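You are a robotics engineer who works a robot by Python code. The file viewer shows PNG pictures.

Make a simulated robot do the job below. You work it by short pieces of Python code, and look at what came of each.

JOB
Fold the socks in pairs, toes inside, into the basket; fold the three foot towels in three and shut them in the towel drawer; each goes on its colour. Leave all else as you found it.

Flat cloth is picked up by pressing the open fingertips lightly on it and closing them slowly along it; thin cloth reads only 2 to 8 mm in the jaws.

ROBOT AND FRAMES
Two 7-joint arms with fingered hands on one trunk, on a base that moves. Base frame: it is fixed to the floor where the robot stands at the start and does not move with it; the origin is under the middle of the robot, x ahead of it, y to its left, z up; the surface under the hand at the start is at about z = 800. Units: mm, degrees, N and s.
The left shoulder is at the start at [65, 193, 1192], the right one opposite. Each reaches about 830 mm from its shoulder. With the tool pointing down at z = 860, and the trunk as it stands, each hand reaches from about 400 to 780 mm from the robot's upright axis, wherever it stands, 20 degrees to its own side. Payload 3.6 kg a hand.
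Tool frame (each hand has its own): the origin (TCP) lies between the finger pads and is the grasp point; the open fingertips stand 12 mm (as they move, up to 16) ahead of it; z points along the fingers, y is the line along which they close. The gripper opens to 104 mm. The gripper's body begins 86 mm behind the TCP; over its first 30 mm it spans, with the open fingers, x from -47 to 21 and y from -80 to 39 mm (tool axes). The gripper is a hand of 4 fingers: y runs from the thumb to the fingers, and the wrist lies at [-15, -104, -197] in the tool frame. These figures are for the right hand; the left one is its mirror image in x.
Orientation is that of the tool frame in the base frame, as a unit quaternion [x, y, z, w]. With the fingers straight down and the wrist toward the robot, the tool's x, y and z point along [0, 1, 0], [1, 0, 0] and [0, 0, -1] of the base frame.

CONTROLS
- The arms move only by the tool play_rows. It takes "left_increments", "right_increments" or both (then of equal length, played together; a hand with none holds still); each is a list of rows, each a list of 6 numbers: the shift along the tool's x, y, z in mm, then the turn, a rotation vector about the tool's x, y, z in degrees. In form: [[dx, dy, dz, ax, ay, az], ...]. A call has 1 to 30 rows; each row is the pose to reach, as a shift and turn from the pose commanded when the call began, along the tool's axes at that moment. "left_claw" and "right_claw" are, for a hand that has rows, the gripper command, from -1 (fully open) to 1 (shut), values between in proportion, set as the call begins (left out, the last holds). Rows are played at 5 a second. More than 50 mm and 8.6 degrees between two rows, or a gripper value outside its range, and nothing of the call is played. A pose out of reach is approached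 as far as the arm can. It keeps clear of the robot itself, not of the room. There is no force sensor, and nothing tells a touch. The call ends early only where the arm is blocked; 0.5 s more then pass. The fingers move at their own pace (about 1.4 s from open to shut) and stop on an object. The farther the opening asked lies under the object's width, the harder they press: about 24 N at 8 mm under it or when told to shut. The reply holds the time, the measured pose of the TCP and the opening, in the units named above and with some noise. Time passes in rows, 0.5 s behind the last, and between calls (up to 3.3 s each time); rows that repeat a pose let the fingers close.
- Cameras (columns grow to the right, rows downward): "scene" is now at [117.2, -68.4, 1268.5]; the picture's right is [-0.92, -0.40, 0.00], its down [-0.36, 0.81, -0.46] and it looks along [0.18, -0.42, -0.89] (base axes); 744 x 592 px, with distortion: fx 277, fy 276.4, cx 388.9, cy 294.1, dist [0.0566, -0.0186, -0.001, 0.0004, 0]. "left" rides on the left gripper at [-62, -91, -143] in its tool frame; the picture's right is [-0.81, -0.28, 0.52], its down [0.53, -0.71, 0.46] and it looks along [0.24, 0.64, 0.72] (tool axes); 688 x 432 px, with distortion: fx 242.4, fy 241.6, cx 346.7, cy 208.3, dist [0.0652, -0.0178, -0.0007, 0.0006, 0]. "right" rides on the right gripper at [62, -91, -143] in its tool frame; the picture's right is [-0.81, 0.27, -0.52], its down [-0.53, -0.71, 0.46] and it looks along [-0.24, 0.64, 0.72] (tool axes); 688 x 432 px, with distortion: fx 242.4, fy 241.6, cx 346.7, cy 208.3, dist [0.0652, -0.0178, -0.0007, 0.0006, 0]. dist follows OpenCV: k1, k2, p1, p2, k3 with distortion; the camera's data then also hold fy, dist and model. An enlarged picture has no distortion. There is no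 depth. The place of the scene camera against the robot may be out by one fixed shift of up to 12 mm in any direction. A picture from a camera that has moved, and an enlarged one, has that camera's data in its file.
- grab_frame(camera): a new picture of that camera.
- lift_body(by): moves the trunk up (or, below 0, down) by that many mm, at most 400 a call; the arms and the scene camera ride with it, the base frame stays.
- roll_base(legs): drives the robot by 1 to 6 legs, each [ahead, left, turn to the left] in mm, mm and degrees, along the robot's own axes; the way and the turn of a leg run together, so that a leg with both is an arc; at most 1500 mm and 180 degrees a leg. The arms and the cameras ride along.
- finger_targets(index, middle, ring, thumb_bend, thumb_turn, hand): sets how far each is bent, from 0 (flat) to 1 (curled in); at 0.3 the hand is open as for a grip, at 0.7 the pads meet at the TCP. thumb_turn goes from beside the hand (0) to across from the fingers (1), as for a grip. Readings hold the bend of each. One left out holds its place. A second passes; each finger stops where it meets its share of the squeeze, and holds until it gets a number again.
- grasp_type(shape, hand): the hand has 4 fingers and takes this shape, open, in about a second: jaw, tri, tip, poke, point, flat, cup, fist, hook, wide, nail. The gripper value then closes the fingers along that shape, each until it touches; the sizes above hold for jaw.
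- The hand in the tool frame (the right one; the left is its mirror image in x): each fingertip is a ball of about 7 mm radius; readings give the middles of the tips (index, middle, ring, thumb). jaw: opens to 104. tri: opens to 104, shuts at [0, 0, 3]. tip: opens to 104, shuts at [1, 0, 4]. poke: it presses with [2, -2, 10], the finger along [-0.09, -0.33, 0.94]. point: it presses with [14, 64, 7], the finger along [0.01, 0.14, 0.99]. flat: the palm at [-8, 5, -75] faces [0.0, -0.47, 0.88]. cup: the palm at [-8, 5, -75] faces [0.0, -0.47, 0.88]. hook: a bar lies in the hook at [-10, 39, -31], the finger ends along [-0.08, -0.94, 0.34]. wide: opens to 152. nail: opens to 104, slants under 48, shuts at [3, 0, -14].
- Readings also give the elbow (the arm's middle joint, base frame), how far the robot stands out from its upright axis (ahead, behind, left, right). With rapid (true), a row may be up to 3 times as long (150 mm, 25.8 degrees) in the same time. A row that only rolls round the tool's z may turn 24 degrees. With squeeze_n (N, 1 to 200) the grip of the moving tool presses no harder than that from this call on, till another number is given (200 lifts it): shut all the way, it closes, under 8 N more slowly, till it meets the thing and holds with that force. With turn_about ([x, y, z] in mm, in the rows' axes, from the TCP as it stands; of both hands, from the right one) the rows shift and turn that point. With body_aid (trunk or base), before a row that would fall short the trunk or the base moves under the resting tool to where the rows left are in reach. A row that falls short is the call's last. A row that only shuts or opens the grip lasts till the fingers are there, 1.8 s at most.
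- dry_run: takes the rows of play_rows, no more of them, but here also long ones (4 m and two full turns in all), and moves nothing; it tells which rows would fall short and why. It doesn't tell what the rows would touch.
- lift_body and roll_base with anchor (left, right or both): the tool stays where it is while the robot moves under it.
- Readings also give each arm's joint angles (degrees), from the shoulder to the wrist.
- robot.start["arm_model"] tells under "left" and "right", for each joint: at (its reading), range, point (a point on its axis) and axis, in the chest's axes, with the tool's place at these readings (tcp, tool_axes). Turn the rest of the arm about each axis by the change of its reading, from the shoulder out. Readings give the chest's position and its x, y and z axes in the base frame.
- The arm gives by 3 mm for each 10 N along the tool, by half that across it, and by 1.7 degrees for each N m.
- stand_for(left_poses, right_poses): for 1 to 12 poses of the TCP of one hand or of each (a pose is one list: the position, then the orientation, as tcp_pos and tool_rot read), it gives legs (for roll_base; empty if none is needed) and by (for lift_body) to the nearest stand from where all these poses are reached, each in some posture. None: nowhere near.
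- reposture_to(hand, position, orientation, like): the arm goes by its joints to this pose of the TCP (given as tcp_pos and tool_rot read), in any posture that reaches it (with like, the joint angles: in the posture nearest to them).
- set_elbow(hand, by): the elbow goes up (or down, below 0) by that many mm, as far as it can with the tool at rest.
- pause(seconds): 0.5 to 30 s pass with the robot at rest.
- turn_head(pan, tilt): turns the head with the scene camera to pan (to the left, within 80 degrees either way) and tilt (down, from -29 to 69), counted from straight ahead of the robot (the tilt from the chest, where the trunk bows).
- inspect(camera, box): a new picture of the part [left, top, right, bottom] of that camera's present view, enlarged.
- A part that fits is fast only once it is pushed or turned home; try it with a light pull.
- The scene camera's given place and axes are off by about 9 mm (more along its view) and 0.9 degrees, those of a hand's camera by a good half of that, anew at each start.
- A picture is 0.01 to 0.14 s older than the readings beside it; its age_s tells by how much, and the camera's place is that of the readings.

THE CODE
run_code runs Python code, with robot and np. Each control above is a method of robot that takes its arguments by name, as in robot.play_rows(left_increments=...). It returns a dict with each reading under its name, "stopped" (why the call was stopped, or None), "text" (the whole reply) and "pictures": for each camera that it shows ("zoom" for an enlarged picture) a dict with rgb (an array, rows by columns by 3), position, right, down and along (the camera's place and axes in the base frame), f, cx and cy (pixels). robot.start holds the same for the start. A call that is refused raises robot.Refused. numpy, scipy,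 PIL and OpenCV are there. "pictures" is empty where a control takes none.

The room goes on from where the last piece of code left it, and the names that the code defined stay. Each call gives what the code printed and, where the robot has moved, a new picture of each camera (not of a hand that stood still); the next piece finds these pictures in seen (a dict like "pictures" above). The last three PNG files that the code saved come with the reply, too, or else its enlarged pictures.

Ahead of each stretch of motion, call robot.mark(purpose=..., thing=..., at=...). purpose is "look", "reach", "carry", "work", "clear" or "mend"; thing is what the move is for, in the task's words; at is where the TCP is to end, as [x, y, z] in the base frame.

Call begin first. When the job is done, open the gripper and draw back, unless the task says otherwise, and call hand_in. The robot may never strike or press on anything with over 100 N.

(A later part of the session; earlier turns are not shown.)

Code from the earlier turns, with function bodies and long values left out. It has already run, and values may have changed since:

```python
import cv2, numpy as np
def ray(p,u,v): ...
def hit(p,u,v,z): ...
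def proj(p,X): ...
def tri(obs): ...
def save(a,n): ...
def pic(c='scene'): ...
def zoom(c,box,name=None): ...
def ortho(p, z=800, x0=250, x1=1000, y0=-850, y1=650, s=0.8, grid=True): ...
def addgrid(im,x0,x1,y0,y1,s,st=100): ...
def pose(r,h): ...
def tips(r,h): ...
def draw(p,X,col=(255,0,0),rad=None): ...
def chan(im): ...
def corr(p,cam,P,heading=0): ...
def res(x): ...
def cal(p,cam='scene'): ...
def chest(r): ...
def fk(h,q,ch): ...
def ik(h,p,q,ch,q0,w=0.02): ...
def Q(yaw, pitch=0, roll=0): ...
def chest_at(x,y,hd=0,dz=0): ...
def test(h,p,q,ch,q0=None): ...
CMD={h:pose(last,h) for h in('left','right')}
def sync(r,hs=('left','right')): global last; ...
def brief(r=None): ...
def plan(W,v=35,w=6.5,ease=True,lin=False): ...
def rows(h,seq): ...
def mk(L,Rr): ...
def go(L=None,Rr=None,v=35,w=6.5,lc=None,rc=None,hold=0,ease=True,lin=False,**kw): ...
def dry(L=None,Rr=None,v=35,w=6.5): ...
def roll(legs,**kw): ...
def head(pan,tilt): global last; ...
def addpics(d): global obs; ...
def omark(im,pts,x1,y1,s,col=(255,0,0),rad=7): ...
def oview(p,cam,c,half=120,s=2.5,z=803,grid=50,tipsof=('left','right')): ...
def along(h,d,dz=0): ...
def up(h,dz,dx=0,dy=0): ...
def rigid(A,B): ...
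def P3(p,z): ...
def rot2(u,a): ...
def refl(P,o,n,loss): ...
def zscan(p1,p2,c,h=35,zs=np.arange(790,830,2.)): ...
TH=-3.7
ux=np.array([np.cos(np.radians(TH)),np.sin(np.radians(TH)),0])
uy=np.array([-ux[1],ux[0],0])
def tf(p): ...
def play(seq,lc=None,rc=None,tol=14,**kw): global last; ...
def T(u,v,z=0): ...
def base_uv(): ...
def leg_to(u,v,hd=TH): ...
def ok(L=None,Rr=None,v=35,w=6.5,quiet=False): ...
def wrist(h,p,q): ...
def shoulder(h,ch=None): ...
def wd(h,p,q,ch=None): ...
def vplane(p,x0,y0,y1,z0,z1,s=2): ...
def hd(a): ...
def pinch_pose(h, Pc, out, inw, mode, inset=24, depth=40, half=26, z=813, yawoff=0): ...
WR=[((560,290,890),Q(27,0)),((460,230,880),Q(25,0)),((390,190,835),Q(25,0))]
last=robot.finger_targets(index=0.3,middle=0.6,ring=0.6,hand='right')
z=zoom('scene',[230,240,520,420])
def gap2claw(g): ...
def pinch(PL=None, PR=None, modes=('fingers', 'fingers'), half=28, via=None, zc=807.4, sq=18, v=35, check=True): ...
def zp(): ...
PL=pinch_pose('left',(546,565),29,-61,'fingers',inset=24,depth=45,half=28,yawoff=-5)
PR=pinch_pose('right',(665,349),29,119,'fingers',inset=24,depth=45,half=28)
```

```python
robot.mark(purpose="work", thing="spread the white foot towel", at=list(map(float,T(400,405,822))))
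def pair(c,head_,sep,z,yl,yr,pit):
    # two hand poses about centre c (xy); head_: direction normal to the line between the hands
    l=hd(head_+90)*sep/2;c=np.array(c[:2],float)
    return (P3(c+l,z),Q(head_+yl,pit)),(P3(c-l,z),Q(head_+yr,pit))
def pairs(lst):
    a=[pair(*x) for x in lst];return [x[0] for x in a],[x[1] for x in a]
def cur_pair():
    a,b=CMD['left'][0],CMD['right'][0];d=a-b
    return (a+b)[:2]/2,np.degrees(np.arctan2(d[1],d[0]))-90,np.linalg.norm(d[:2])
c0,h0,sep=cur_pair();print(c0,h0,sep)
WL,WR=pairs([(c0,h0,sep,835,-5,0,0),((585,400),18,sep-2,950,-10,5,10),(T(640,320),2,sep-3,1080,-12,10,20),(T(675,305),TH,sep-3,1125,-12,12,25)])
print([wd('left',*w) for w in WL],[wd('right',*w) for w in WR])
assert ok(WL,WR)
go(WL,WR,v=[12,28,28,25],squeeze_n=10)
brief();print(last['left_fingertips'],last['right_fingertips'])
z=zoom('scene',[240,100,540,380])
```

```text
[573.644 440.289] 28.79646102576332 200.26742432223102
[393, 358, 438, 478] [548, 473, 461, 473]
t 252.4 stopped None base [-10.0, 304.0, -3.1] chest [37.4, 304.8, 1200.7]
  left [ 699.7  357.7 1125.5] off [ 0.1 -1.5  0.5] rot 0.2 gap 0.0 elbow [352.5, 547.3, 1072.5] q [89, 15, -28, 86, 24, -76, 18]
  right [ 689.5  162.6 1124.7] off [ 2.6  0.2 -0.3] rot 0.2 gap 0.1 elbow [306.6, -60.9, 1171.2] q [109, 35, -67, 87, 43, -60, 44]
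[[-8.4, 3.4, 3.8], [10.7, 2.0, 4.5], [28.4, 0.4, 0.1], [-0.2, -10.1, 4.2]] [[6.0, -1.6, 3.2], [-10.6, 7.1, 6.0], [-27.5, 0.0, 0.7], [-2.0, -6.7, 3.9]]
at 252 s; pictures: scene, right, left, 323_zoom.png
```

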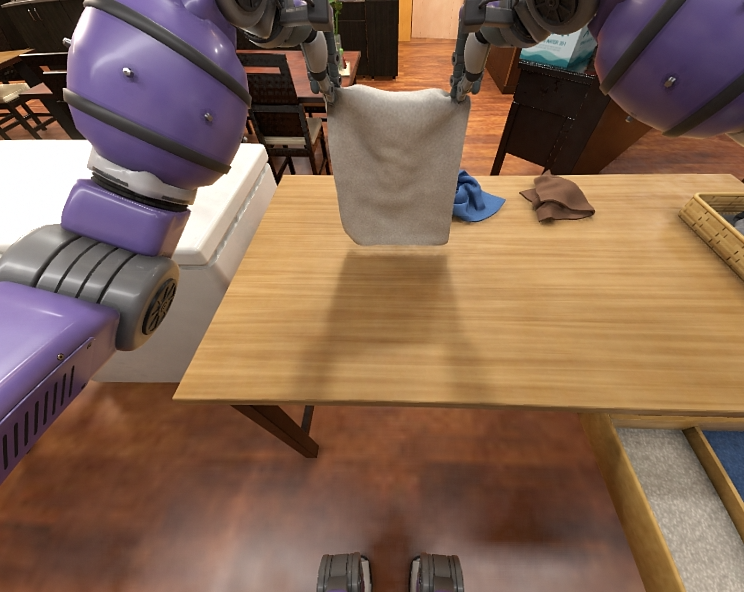

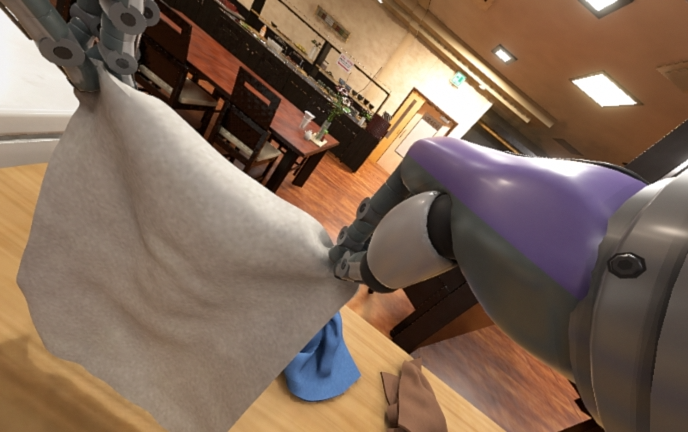

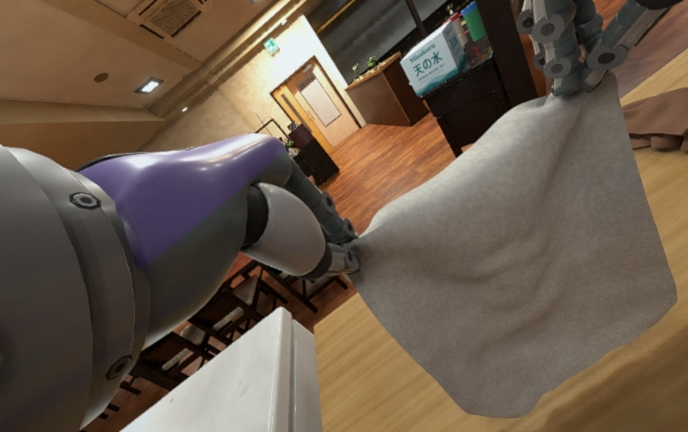

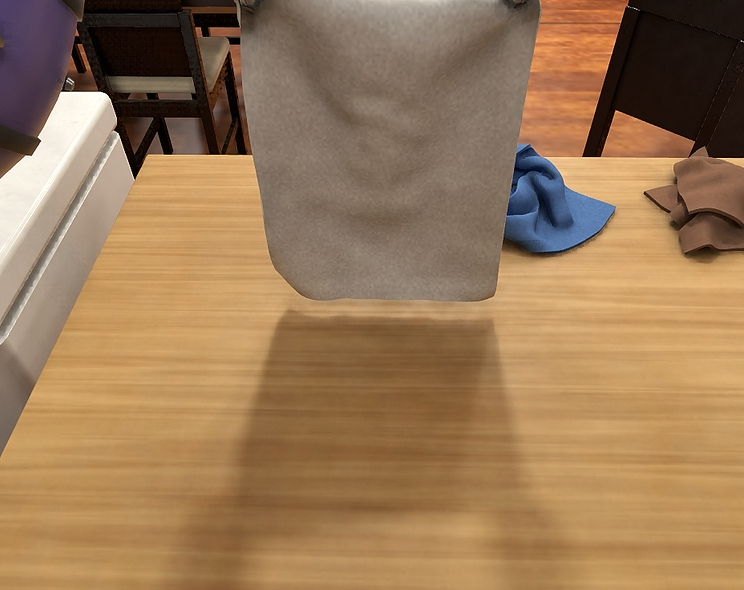

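```python
WL,WR=pairs([(T(690,305),TH,sep-3,1082,-12,12,22),(T(610,305),TH,sep-3,995,-12,12,15),(T(495,305),TH,sep-2,890,-10,10,10),(T(400,305),TH,sep-1,824,-8,8,8)])
print([wd('left',*w) for w in WL],[wd('right',*w) for w in WR])
assert ok(WL,WR)
go(WL,WR,v=28)
brief()
def tview(p,cam,c,half=(170,170),s=2.5,z=804,grid=50,tipsof=('left','right')):
    # top-down view in table axes (u up, v left)
    hu,hv=half;W_=int(2*hv*s);H_=int(2*hu*s)
    vv=c[1]+hv-(np.arange(W_)+.5)/s;uu=c[0]+hu-(np.arange(H_)+.5)/s
    U,V=np.meshgrid(uu,vv,indexing='ij');X=np.outer(U.ravel(),ux)+np.outer(V.ravel(),uy);X[:,2]=z
    uv=proj(cal(p,cam),X).astype(np.float32)
    im=cv2.remap(np.ascontiguousarray(p['rgb']),uv[:,0].reshape(H_,W_),uv[:,1].reshape(H_,W_),cv2.INTER_CUBIC)
    im=addgrid(im,c[0]-hu,c[0]+hu,c[1]-hv,c[1]+hv,s,grid)
    for h in tipsof: omark(im,[(t@ux,t@uy) for t in tips(last,h)],c[0]+hu,c[1]+hv,s)
    return im
z=zoom('scene',[270,220,510,410])
save(np.hstack([tview(z,'scene',(530,305),(190,160),2),tview(pic('left'),'left',(530,305),(190,160),2)]),'o1.png')
```

```text
[496, 435, 357, 310] [491, 431, 352, 306]
t 259.6 stopped None base [-10.0, 304.0, -3.1] chest [38.2, 304.3, 1199.8]
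  left [427.3 376.1 823.5] off [ 2.  -1.9 -0.5] rot 0.1 gap 0.0 elbow [130.5, 631.4, 917.2] q [33, 30, -37, 130, 1, -78, 40]
  right [413.  180.9 823.9] off [ 0.6  1.8 -0.1] rot 0.3 gap 0.1 elbow [197.4, -116.2, 1035.7] q [71, 50, -82, 130, 7, -76, 78]
at 260 s; pictures: scene, right, left, o1.png
```

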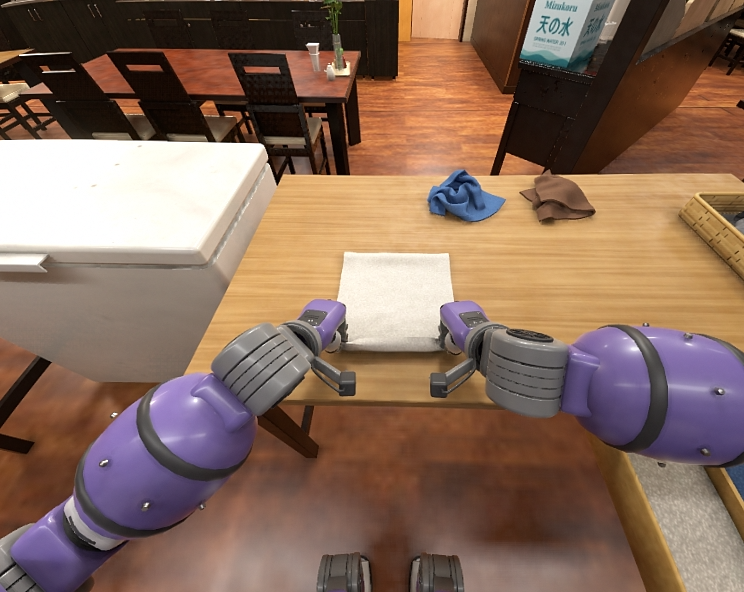

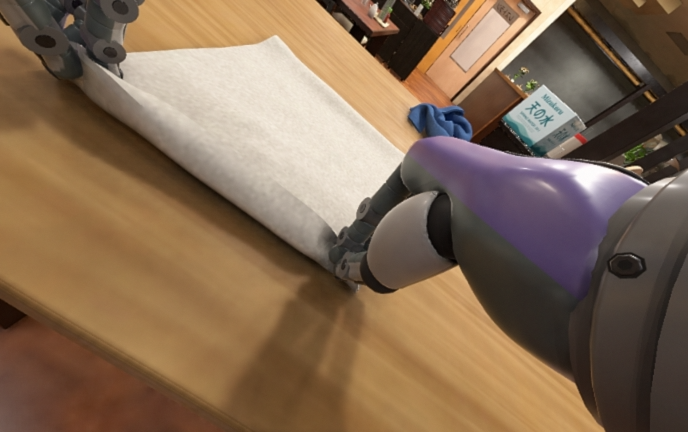

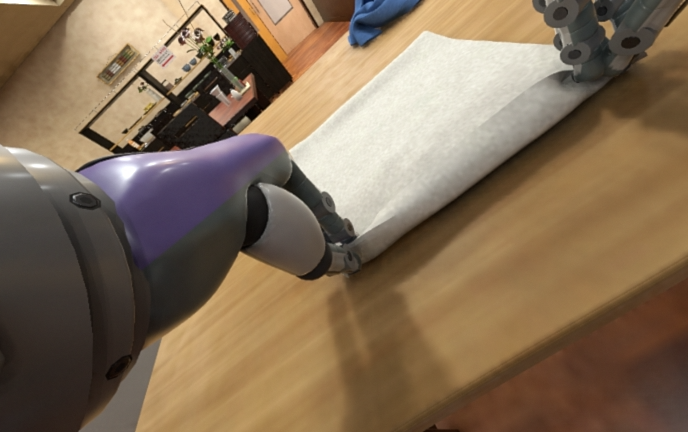

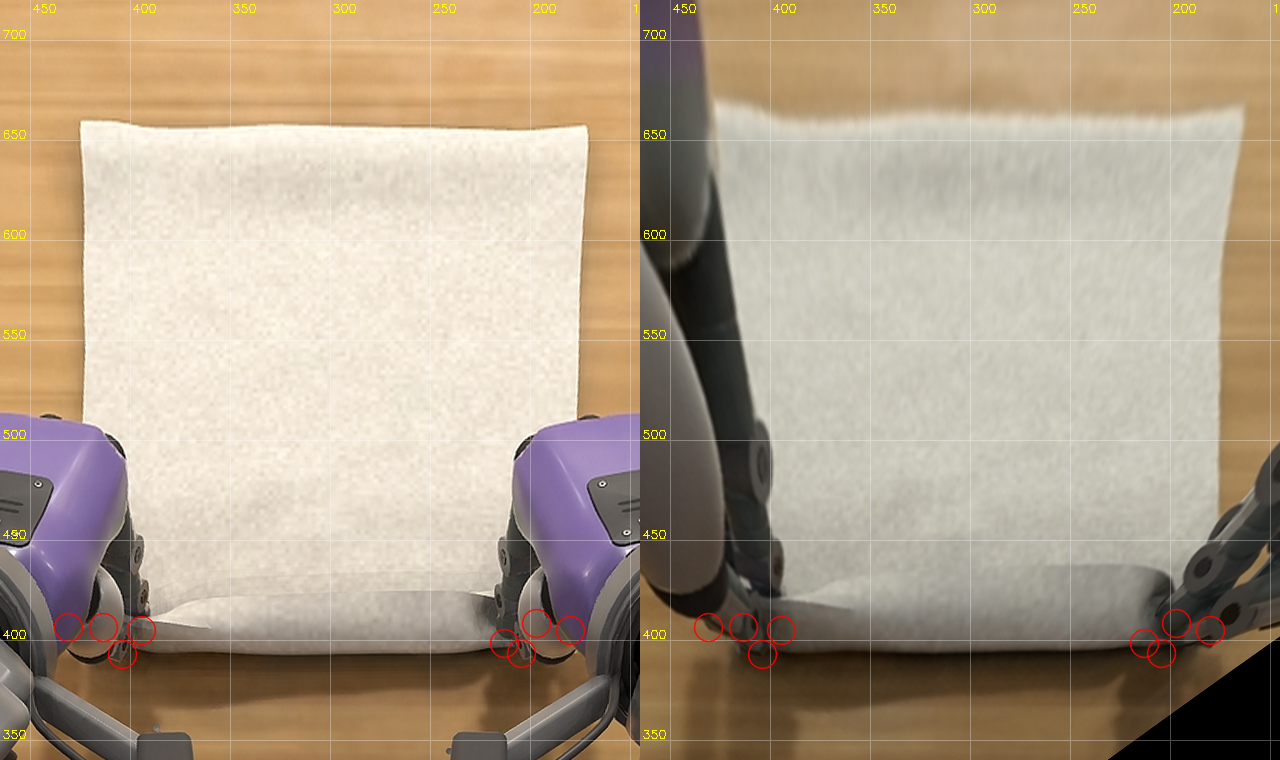

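```python
robot.mark(purpose="work", thing="fold the near third of the white towel", at=list(map(float,T(503,402,819))))
WL,WR=pairs([(T(418,303),TH,sep-1,848,-8,8,6),(T(455,302),TH,sep-1,858,-7,7,2),(T(490,301),TH,sep,840,-6,6,-2),(T(503,301),TH,sep,820,-5,5,-2)])
assert ok(WL,WR)
go(WL,WR,v=[16,16,14,10])
brief()
z=zoom('scene',[300,235,480,370]);v1=tview(z,'scene',(550,300),(120,150),2.5)
robot.mark(purpose="clear", thing="white foot towel", at=list(map(float,T(530,402,850))))
WL,WR=pairs([(T(522,301),TH,sep,818.5,-5,5,-2),(T(535,301),TH,sep,822,-5,5,-2),(T(540,301),TH,sep,850,-5,5,-2)])
go(WL,WR,v=[6,7,16],lc=0.15,rc=0.15,ease=False)
z=zoom('scene',[300,235,480,370]);save(np.hstack([v1,tview(z,'scene',(550,300),(120,150),2.5)]),'o1.png');zp()
```

```text
t 262.3 stopped None base [-10.0, 304.0, -3.1] chest [39.9, 303.8, 1199.8]
  left [529.  368.  818.8] off [ 1.2  0.2 -1.2] rot 0.2 gap 0.0 elbow [227.2, 576.0, 933.8] q [52, 20, -35, 103, 14, -83, 32]
  right [517.  168.4 820.5] off [2.1 0.4 0.5] rot 0.3 gap 0.1 elbow [251.3, -81.0, 1051.1] q [82, 40, -77, 105, 31, -69, 64]
at 264 s; pictures: scene, right, left, o1.png, zp.png
```

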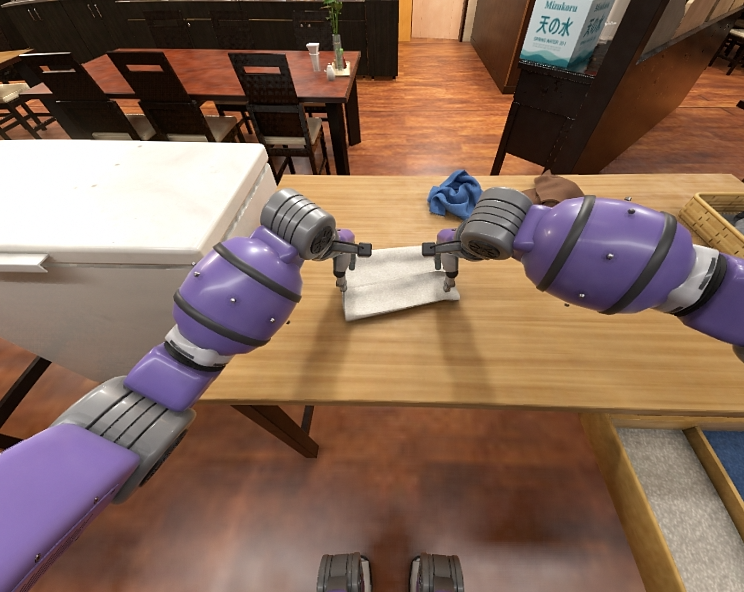

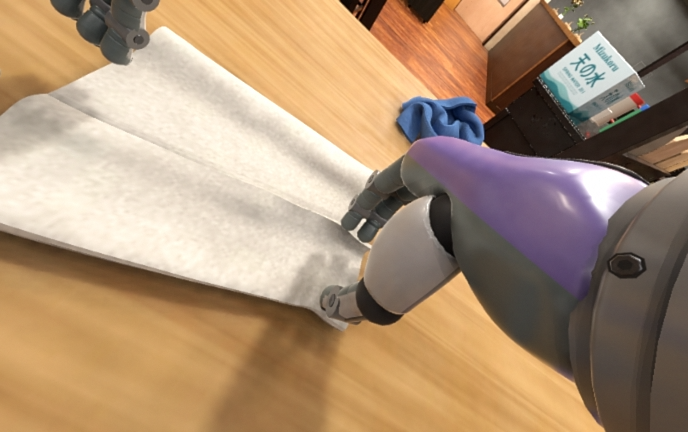

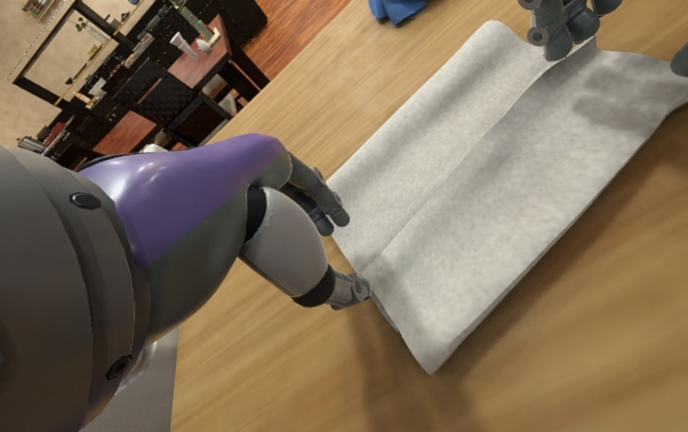

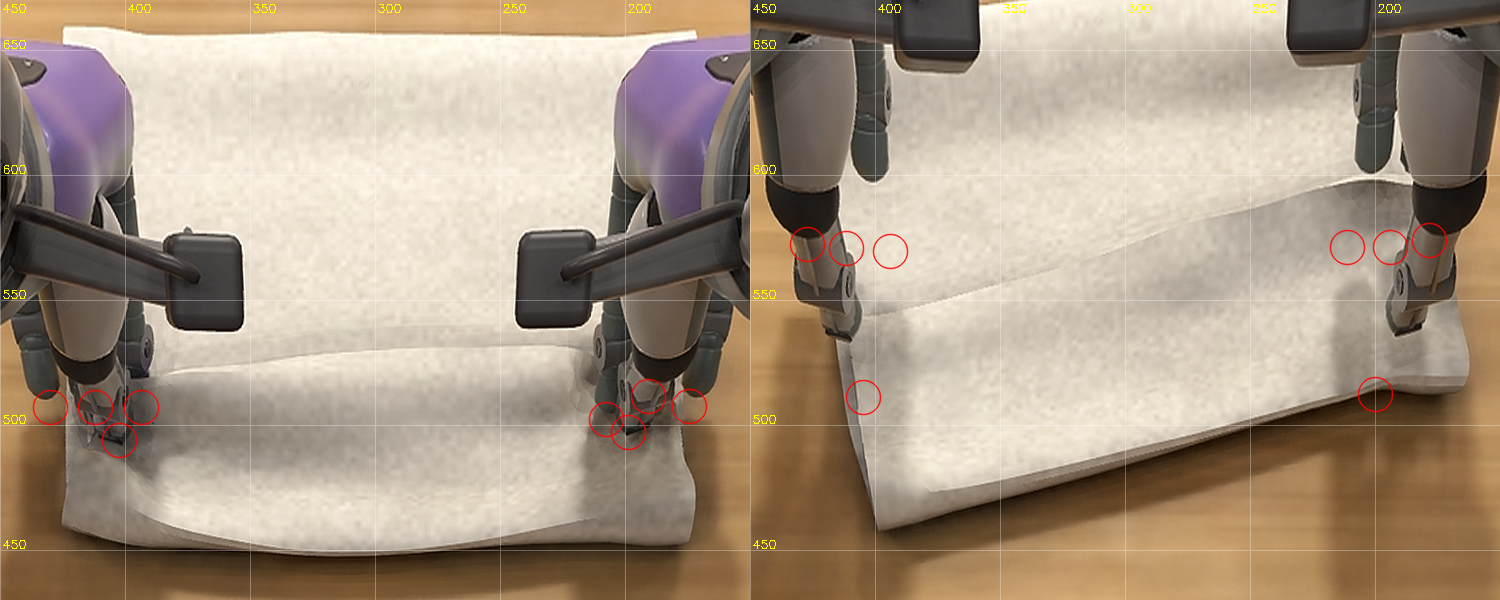

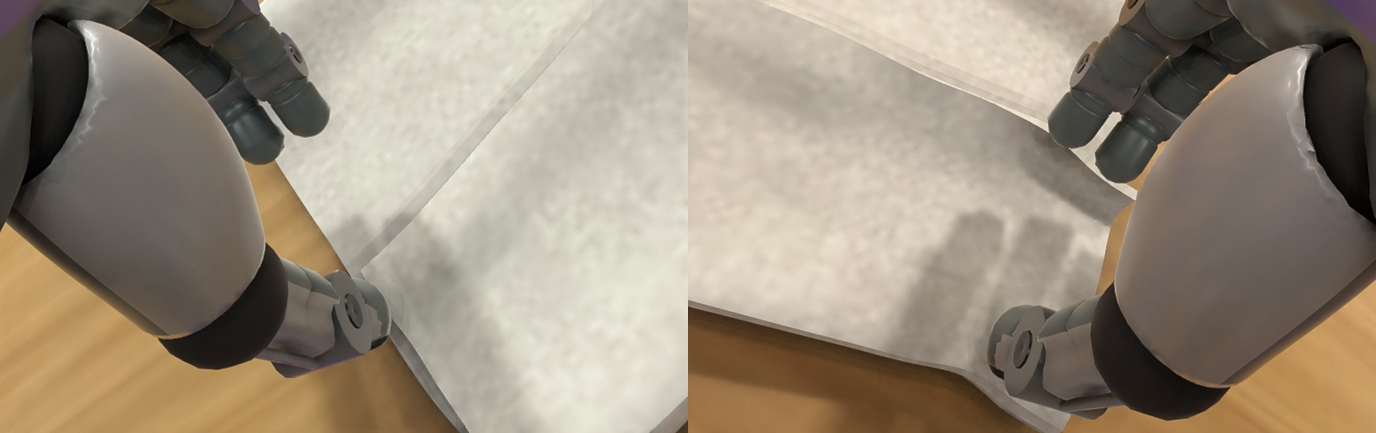

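```python
a=zoom('left',[300,0,688,400]);b=zoom('right',[0,0,400,350])
save(np.hstack([tview(a,'left',(580,300),(140,160),2.2,z=806),tview(b,'right',(580,300),(140,160),2.2,z=806)]),'o1.png');save(np.hstack([a['rgb'],b['rgb']]),'z.png');save(z['rgb'],'z2.png')
```

```text
at 264 s; pictures: o1.png, z.png, z2.png
```

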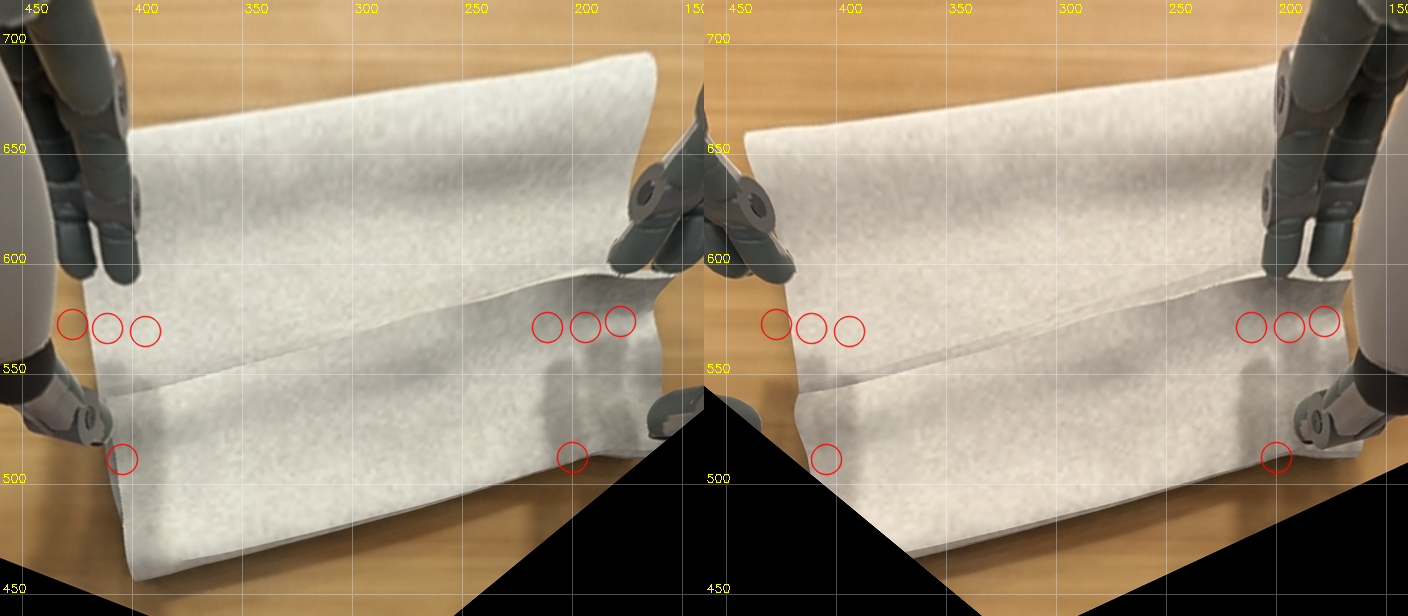

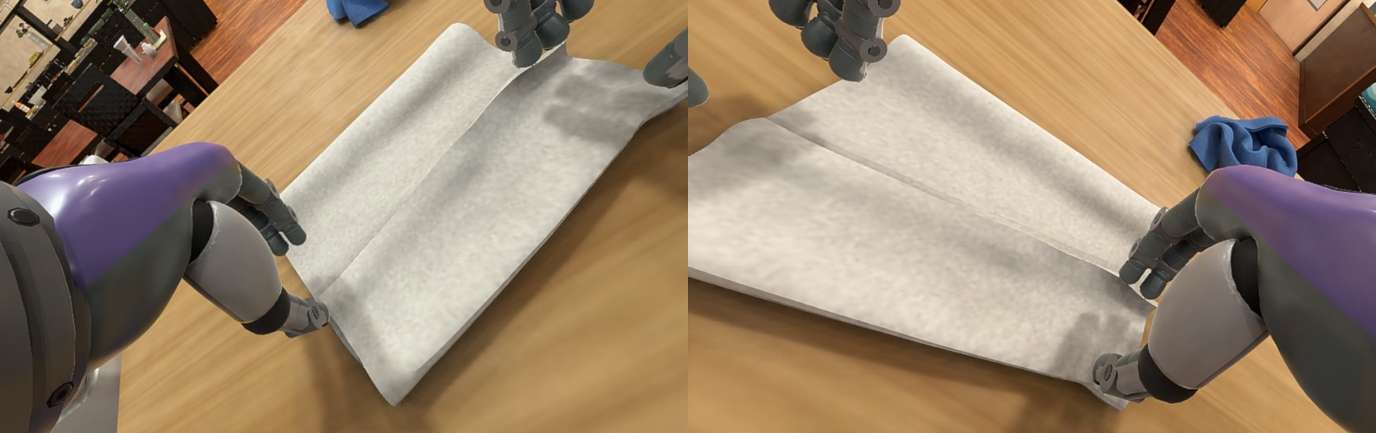

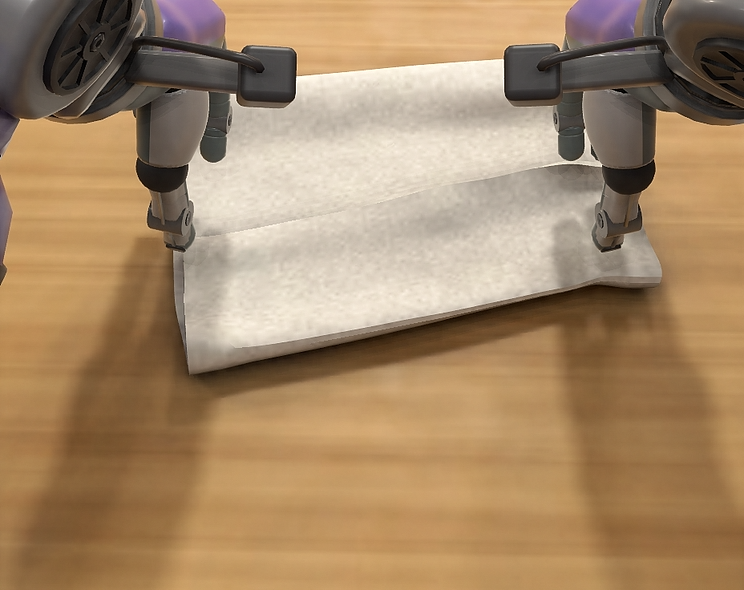

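```python
a=zoom('left',[465,5,565,70]);b=zoom('right',[120,10,220,75])
save(np.hstack([a['rgb'],b['rgb']]),'z.png')
```

```text
at 264 s; pictures: z.png
```

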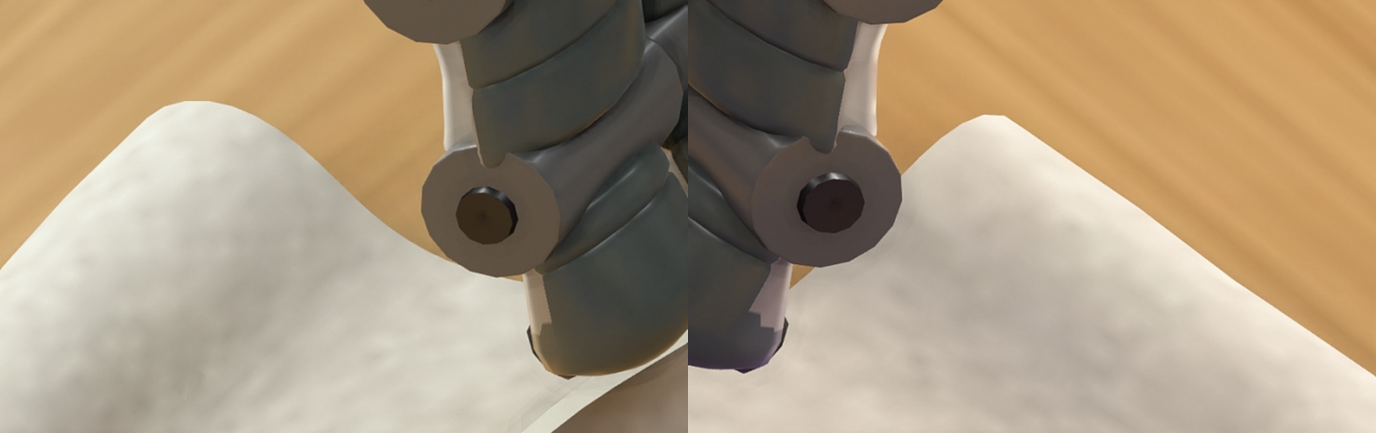

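```python
robot.mark(purpose="mend", thing="white towel's rolled-under far edge", at=list(map(float,T(420,388,816))))
WL=[(T(505,388,835),Q(TH-3,-1)),(T(503,386,816),None)];WR=[(T(545,208,835),Q(TH+10,-1)),(T(545,210,816),None)]
go(WL,WR,v=[16,8],lc=0.5,rc=0.5)
brief();print(tips(last,'left')[:,2],tips(last,'right')[:,2])
go([(T(420,390,815.5),Q(TH-12,-1))],[(T(420,209,815.5),Q(TH+2,-1))],v=16)
brief()
go([up('left',32)],[up('right',32)],v=16)
z=zoom('scene',[290,230,490,400]);a=zoom('left',[300,0,688,400])
save(np.hstack([tview(z,'scene',(510,300),(160,160),2.2,z=806),tview(a,'left',(510,300),(160,160),2.2,z=806)]),'o1.png');save(a['rgb'],'z.png')
```

```text
t 265.8 stopped None base [-10.0, 304.0, -3.1] chest [39.7, 303.8, 1199.6]
  left [528.8 353.7 817.4] off [1.9 1.  1.4] rot 0.1 gap 25.8 elbow [228.1, 565.9, 931.6] q [53, 18, -37, 103, 10, -83, 36]
  right [560.  173.4 817.7] off [ 2.6 -1.   1.7] rot 0.2 gap 24.8 elbow [268.4, -63.2, 1054.4] q [84, 36, -77, 94, 35, -62, 55]
[813.547 813.599 816.512 815.445] [813.315 814.15  817.546 815.094]
t 268.1 stopped None base [-10.0, 304.0, -3.1] chest [39.9, 303.8, 1200.0]
  left [445.6 360.5 817.4] off [ 1.3 -1.6  1.9] rot 0.6 gap 25.5 elbow [174.8, 615.7, 925.7] q [42, 27, -38, 121, 12, -84, 35]
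  right [436.3 181.1 816.6] off [ 3.7 -0.4  1.1] rot 0.3 gap 28.2 elbow [221.7, -96.7, 1039.3] q [75, 45, -80, 122, 21, -79, 78]
at 269 s; pictures: scene, right, left, o1.png, z.png
```

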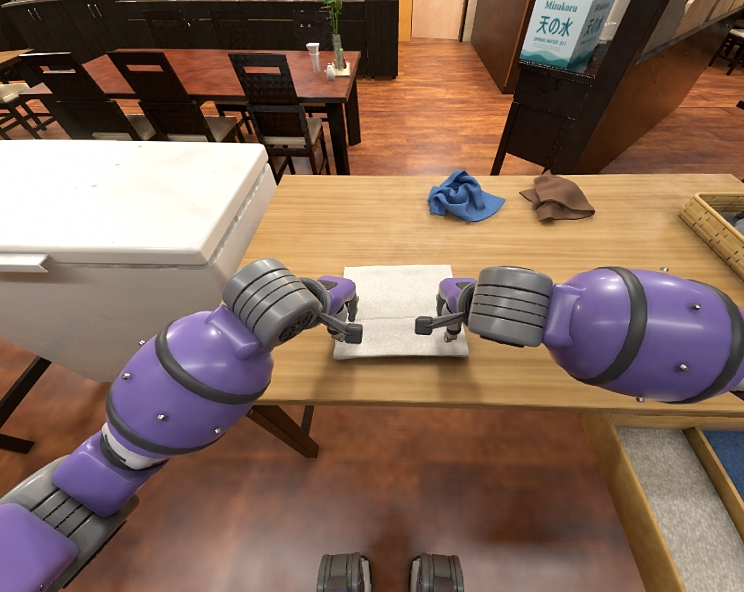

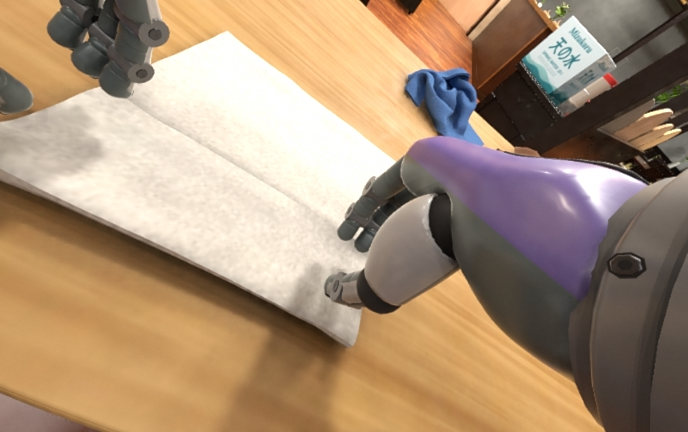

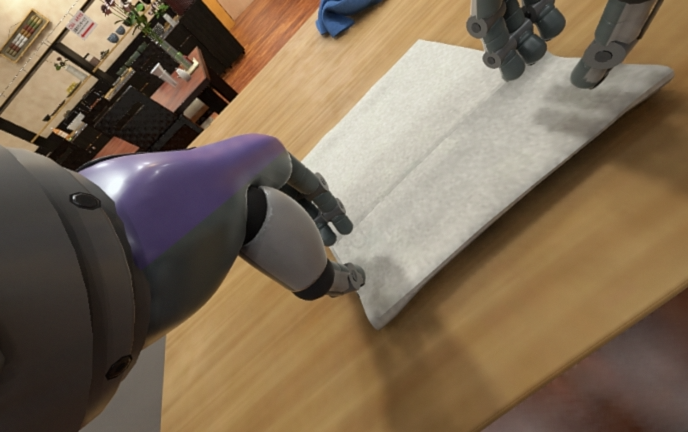

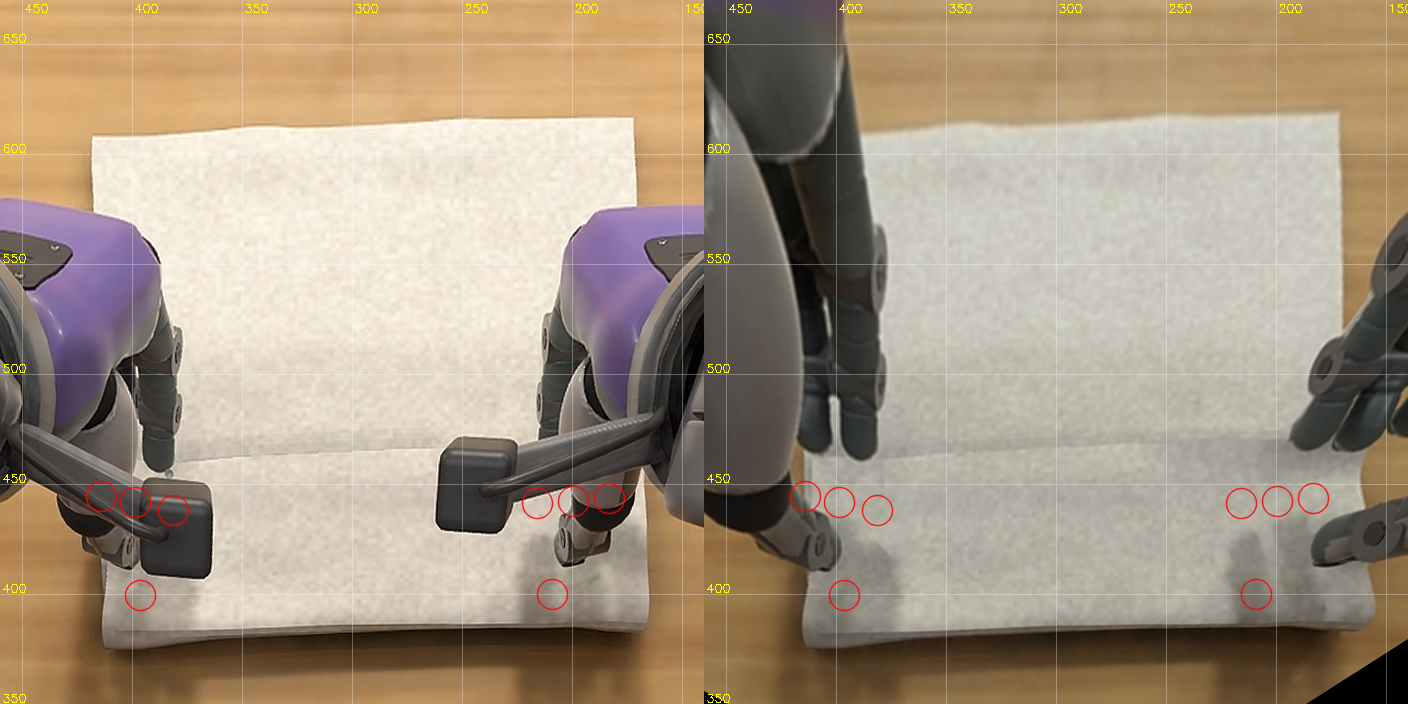

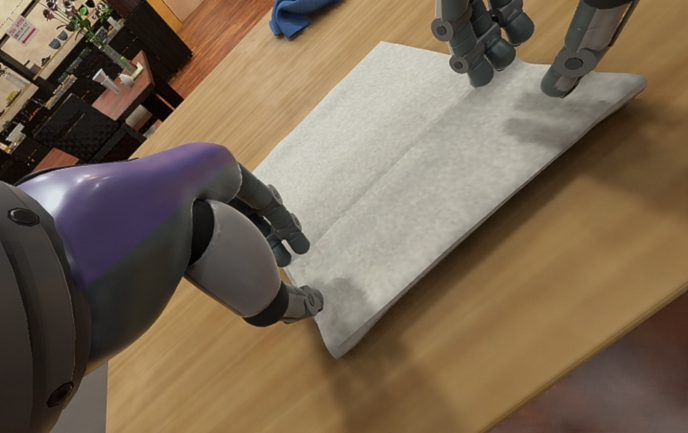

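```python
robot.mark(purpose="mend", thing="refold the white towel from its far corners", at=list(map(float,T(592,394,813))))
last=robot.grasp_type(shape='tip',hand='left');last=robot.grasp_type(shape='tip',hand='right')
print(last['left_fingertips'],last['right_fingertips'],last['left_bend'],last['left_finger_gap'])
WL=[(T(590,394,842),Q(TH-3,0))];WR=[(T(598,197,842),Q(TH+7,0))]
go(WL,WR,v=35,lc=gap2claw(41),rc=gap2claw(41))
print(last['left_fingertips'],last['right_fingertips'],last['left_bend'],last['left_finger_gap'])
a=zoom('left',[250,130,470,350]);b=zoom('right',[220,130,440,350])
save(np.hstack([tview(a,'left',(590,390),(60,60),5,grid=20),tview(b,'right',(600,200),(60,60),5,grid=20)]),'o1.png');save(np.hstack([a['rgb'],b['rgb']]),'z.png')
```

```text
[[0.0, 56.6, 3.2], [8.3, -4.6, -47.2], [24.4, -7.4, -55.0], [-0.6, -58.5, 2.1]] [[0.4, 58.4, 2.5], [-9.7, -3.5, -45.2], [-24.3, -6.9, -49.7], [-0.7, -58.7, 1.9]] [0.31, 0.93, 0.95, 0.34, 0.98] 95.7
[[-1.3, 28.5, 4.4], [8.3, -4.6, -47.2], [24.4, -7.4, -55.0], [0.8, -28.2, 2.8]] [[0.2, 27.7, 3.8], [-7.8, -4.1, -47.4], [-24.5, -7.1, -55.8], [-0.5, -28.8, 3.4]] [0.54, 0.93, 0.95, 0.53, 1.0] 42.3
at 273 s; pictures: scene, right, left, o1.png, z.png
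```

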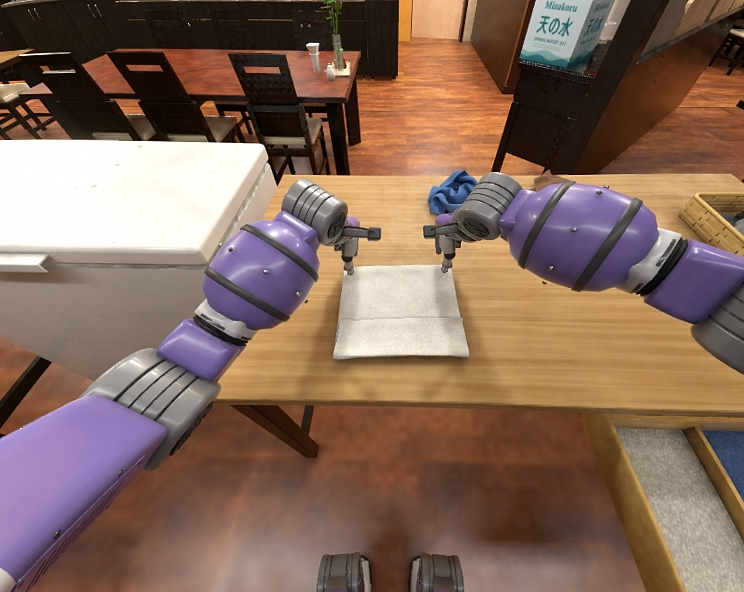

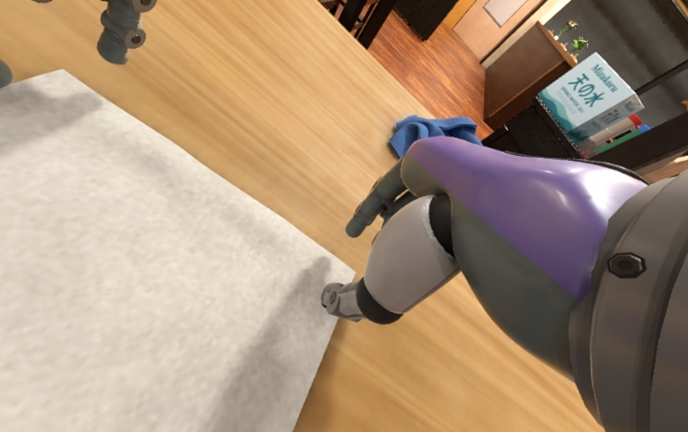

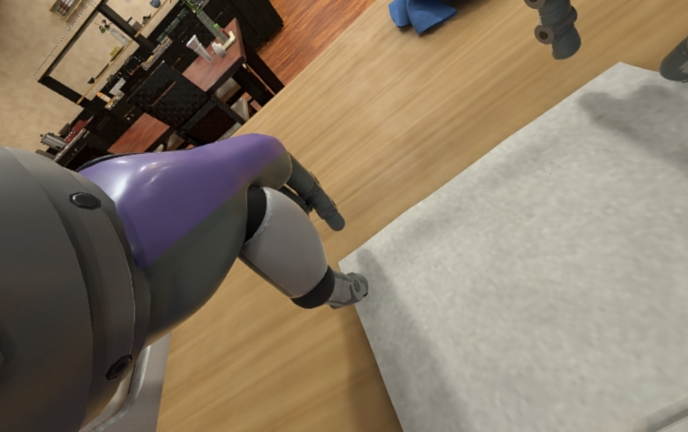

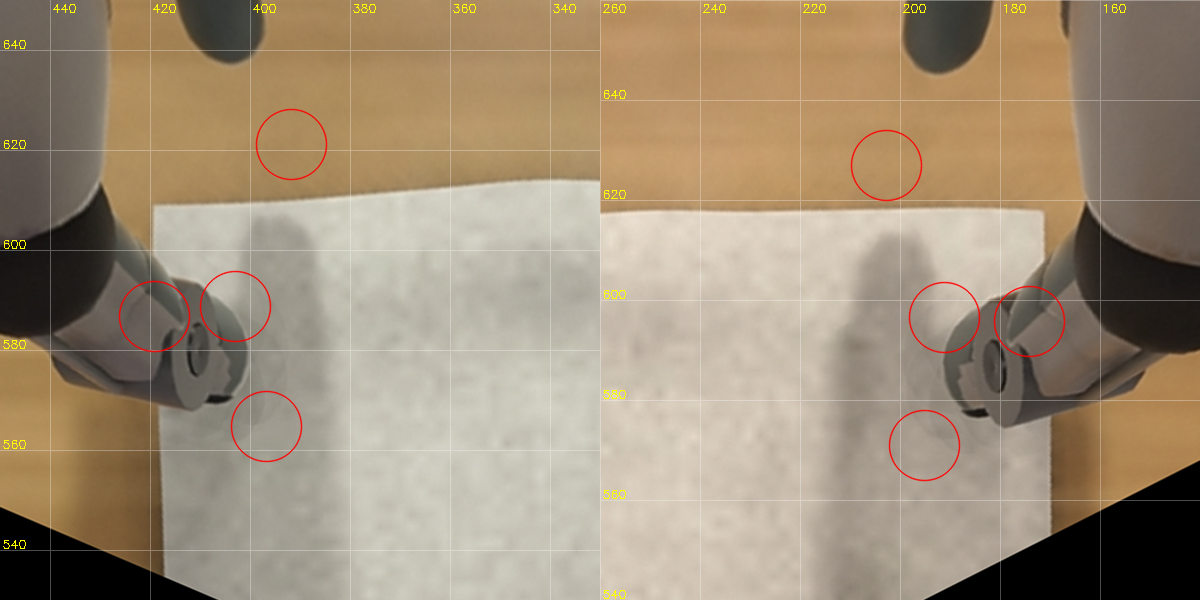

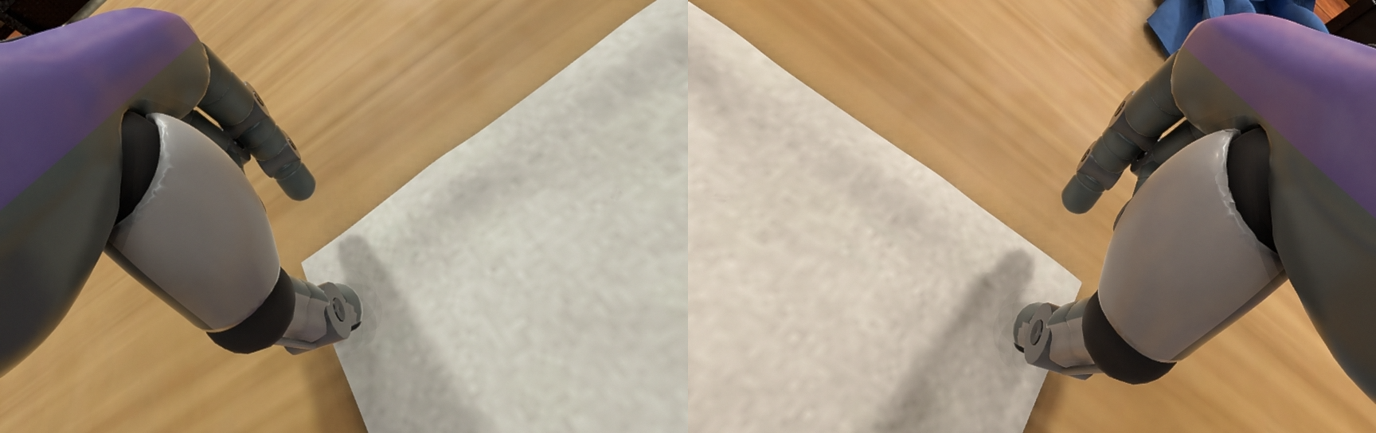

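```python
PL=pinch_pose('left',T(610,419),TH+2,TH-88,'fingers',inset=20,depth=40,half=25,yawoff=-5)
PR=pinch_pose('right',T(618,171),TH+2,TH+92,'fingers',inset=20,depth=40,half=25,yawoff=5)
pinch(PL,PR,half=25,sq=14)
zp()
go([up('left',12),up('left',45,-8)],[up('right',12),up('right',45,-8)],v=[8,16],squeeze_n=10)
print(last['left_fingertips'],last['right_fingertips'])
a=zoom('left',[280,180,430,330]);b=zoom('right',[260,180,410,330]);save(np.hstack([a['rgb'],b['rgb']]),'z.png')
```

```text
left outer tip z 808.4 tips z [808.4 860.8 868.8 811.1] off 0.5 dz -1.0
right outer tip z 808.0 tips z [808.  860.6 868.7 810.8] off 0.2 dz -0.6
left [606.3 362.1 814.1] gap 0.1 [[-1.1, 8.9, 6.7], [8.3, -4.6, -47.2], [24.4, -7.4, -55.0], [0.9, -8.4, 3.7]]
right [598.3 152.7 814.4] gap 0.1 [[1.4, 7.0, 4.8], [-8.9, -4.9, -47.3], [-25.3, -6.8, -55.3], [-0.2, -10.8, 3.9]]
[[-11.8, 0.7, 2.9], [9.8, -2.1, -58.4], [25.1, -4.3, -66.1], [3.7, -1.9, 1.8]] [[3.7, 4.0, 4.5], [-8.7, -1.7, -58.5], [-24.8, -3.8, -64.7], [1.3, -11.1, 4.3]]
at 278 s; pictures: scene, right, left, zp.png, z.png
```

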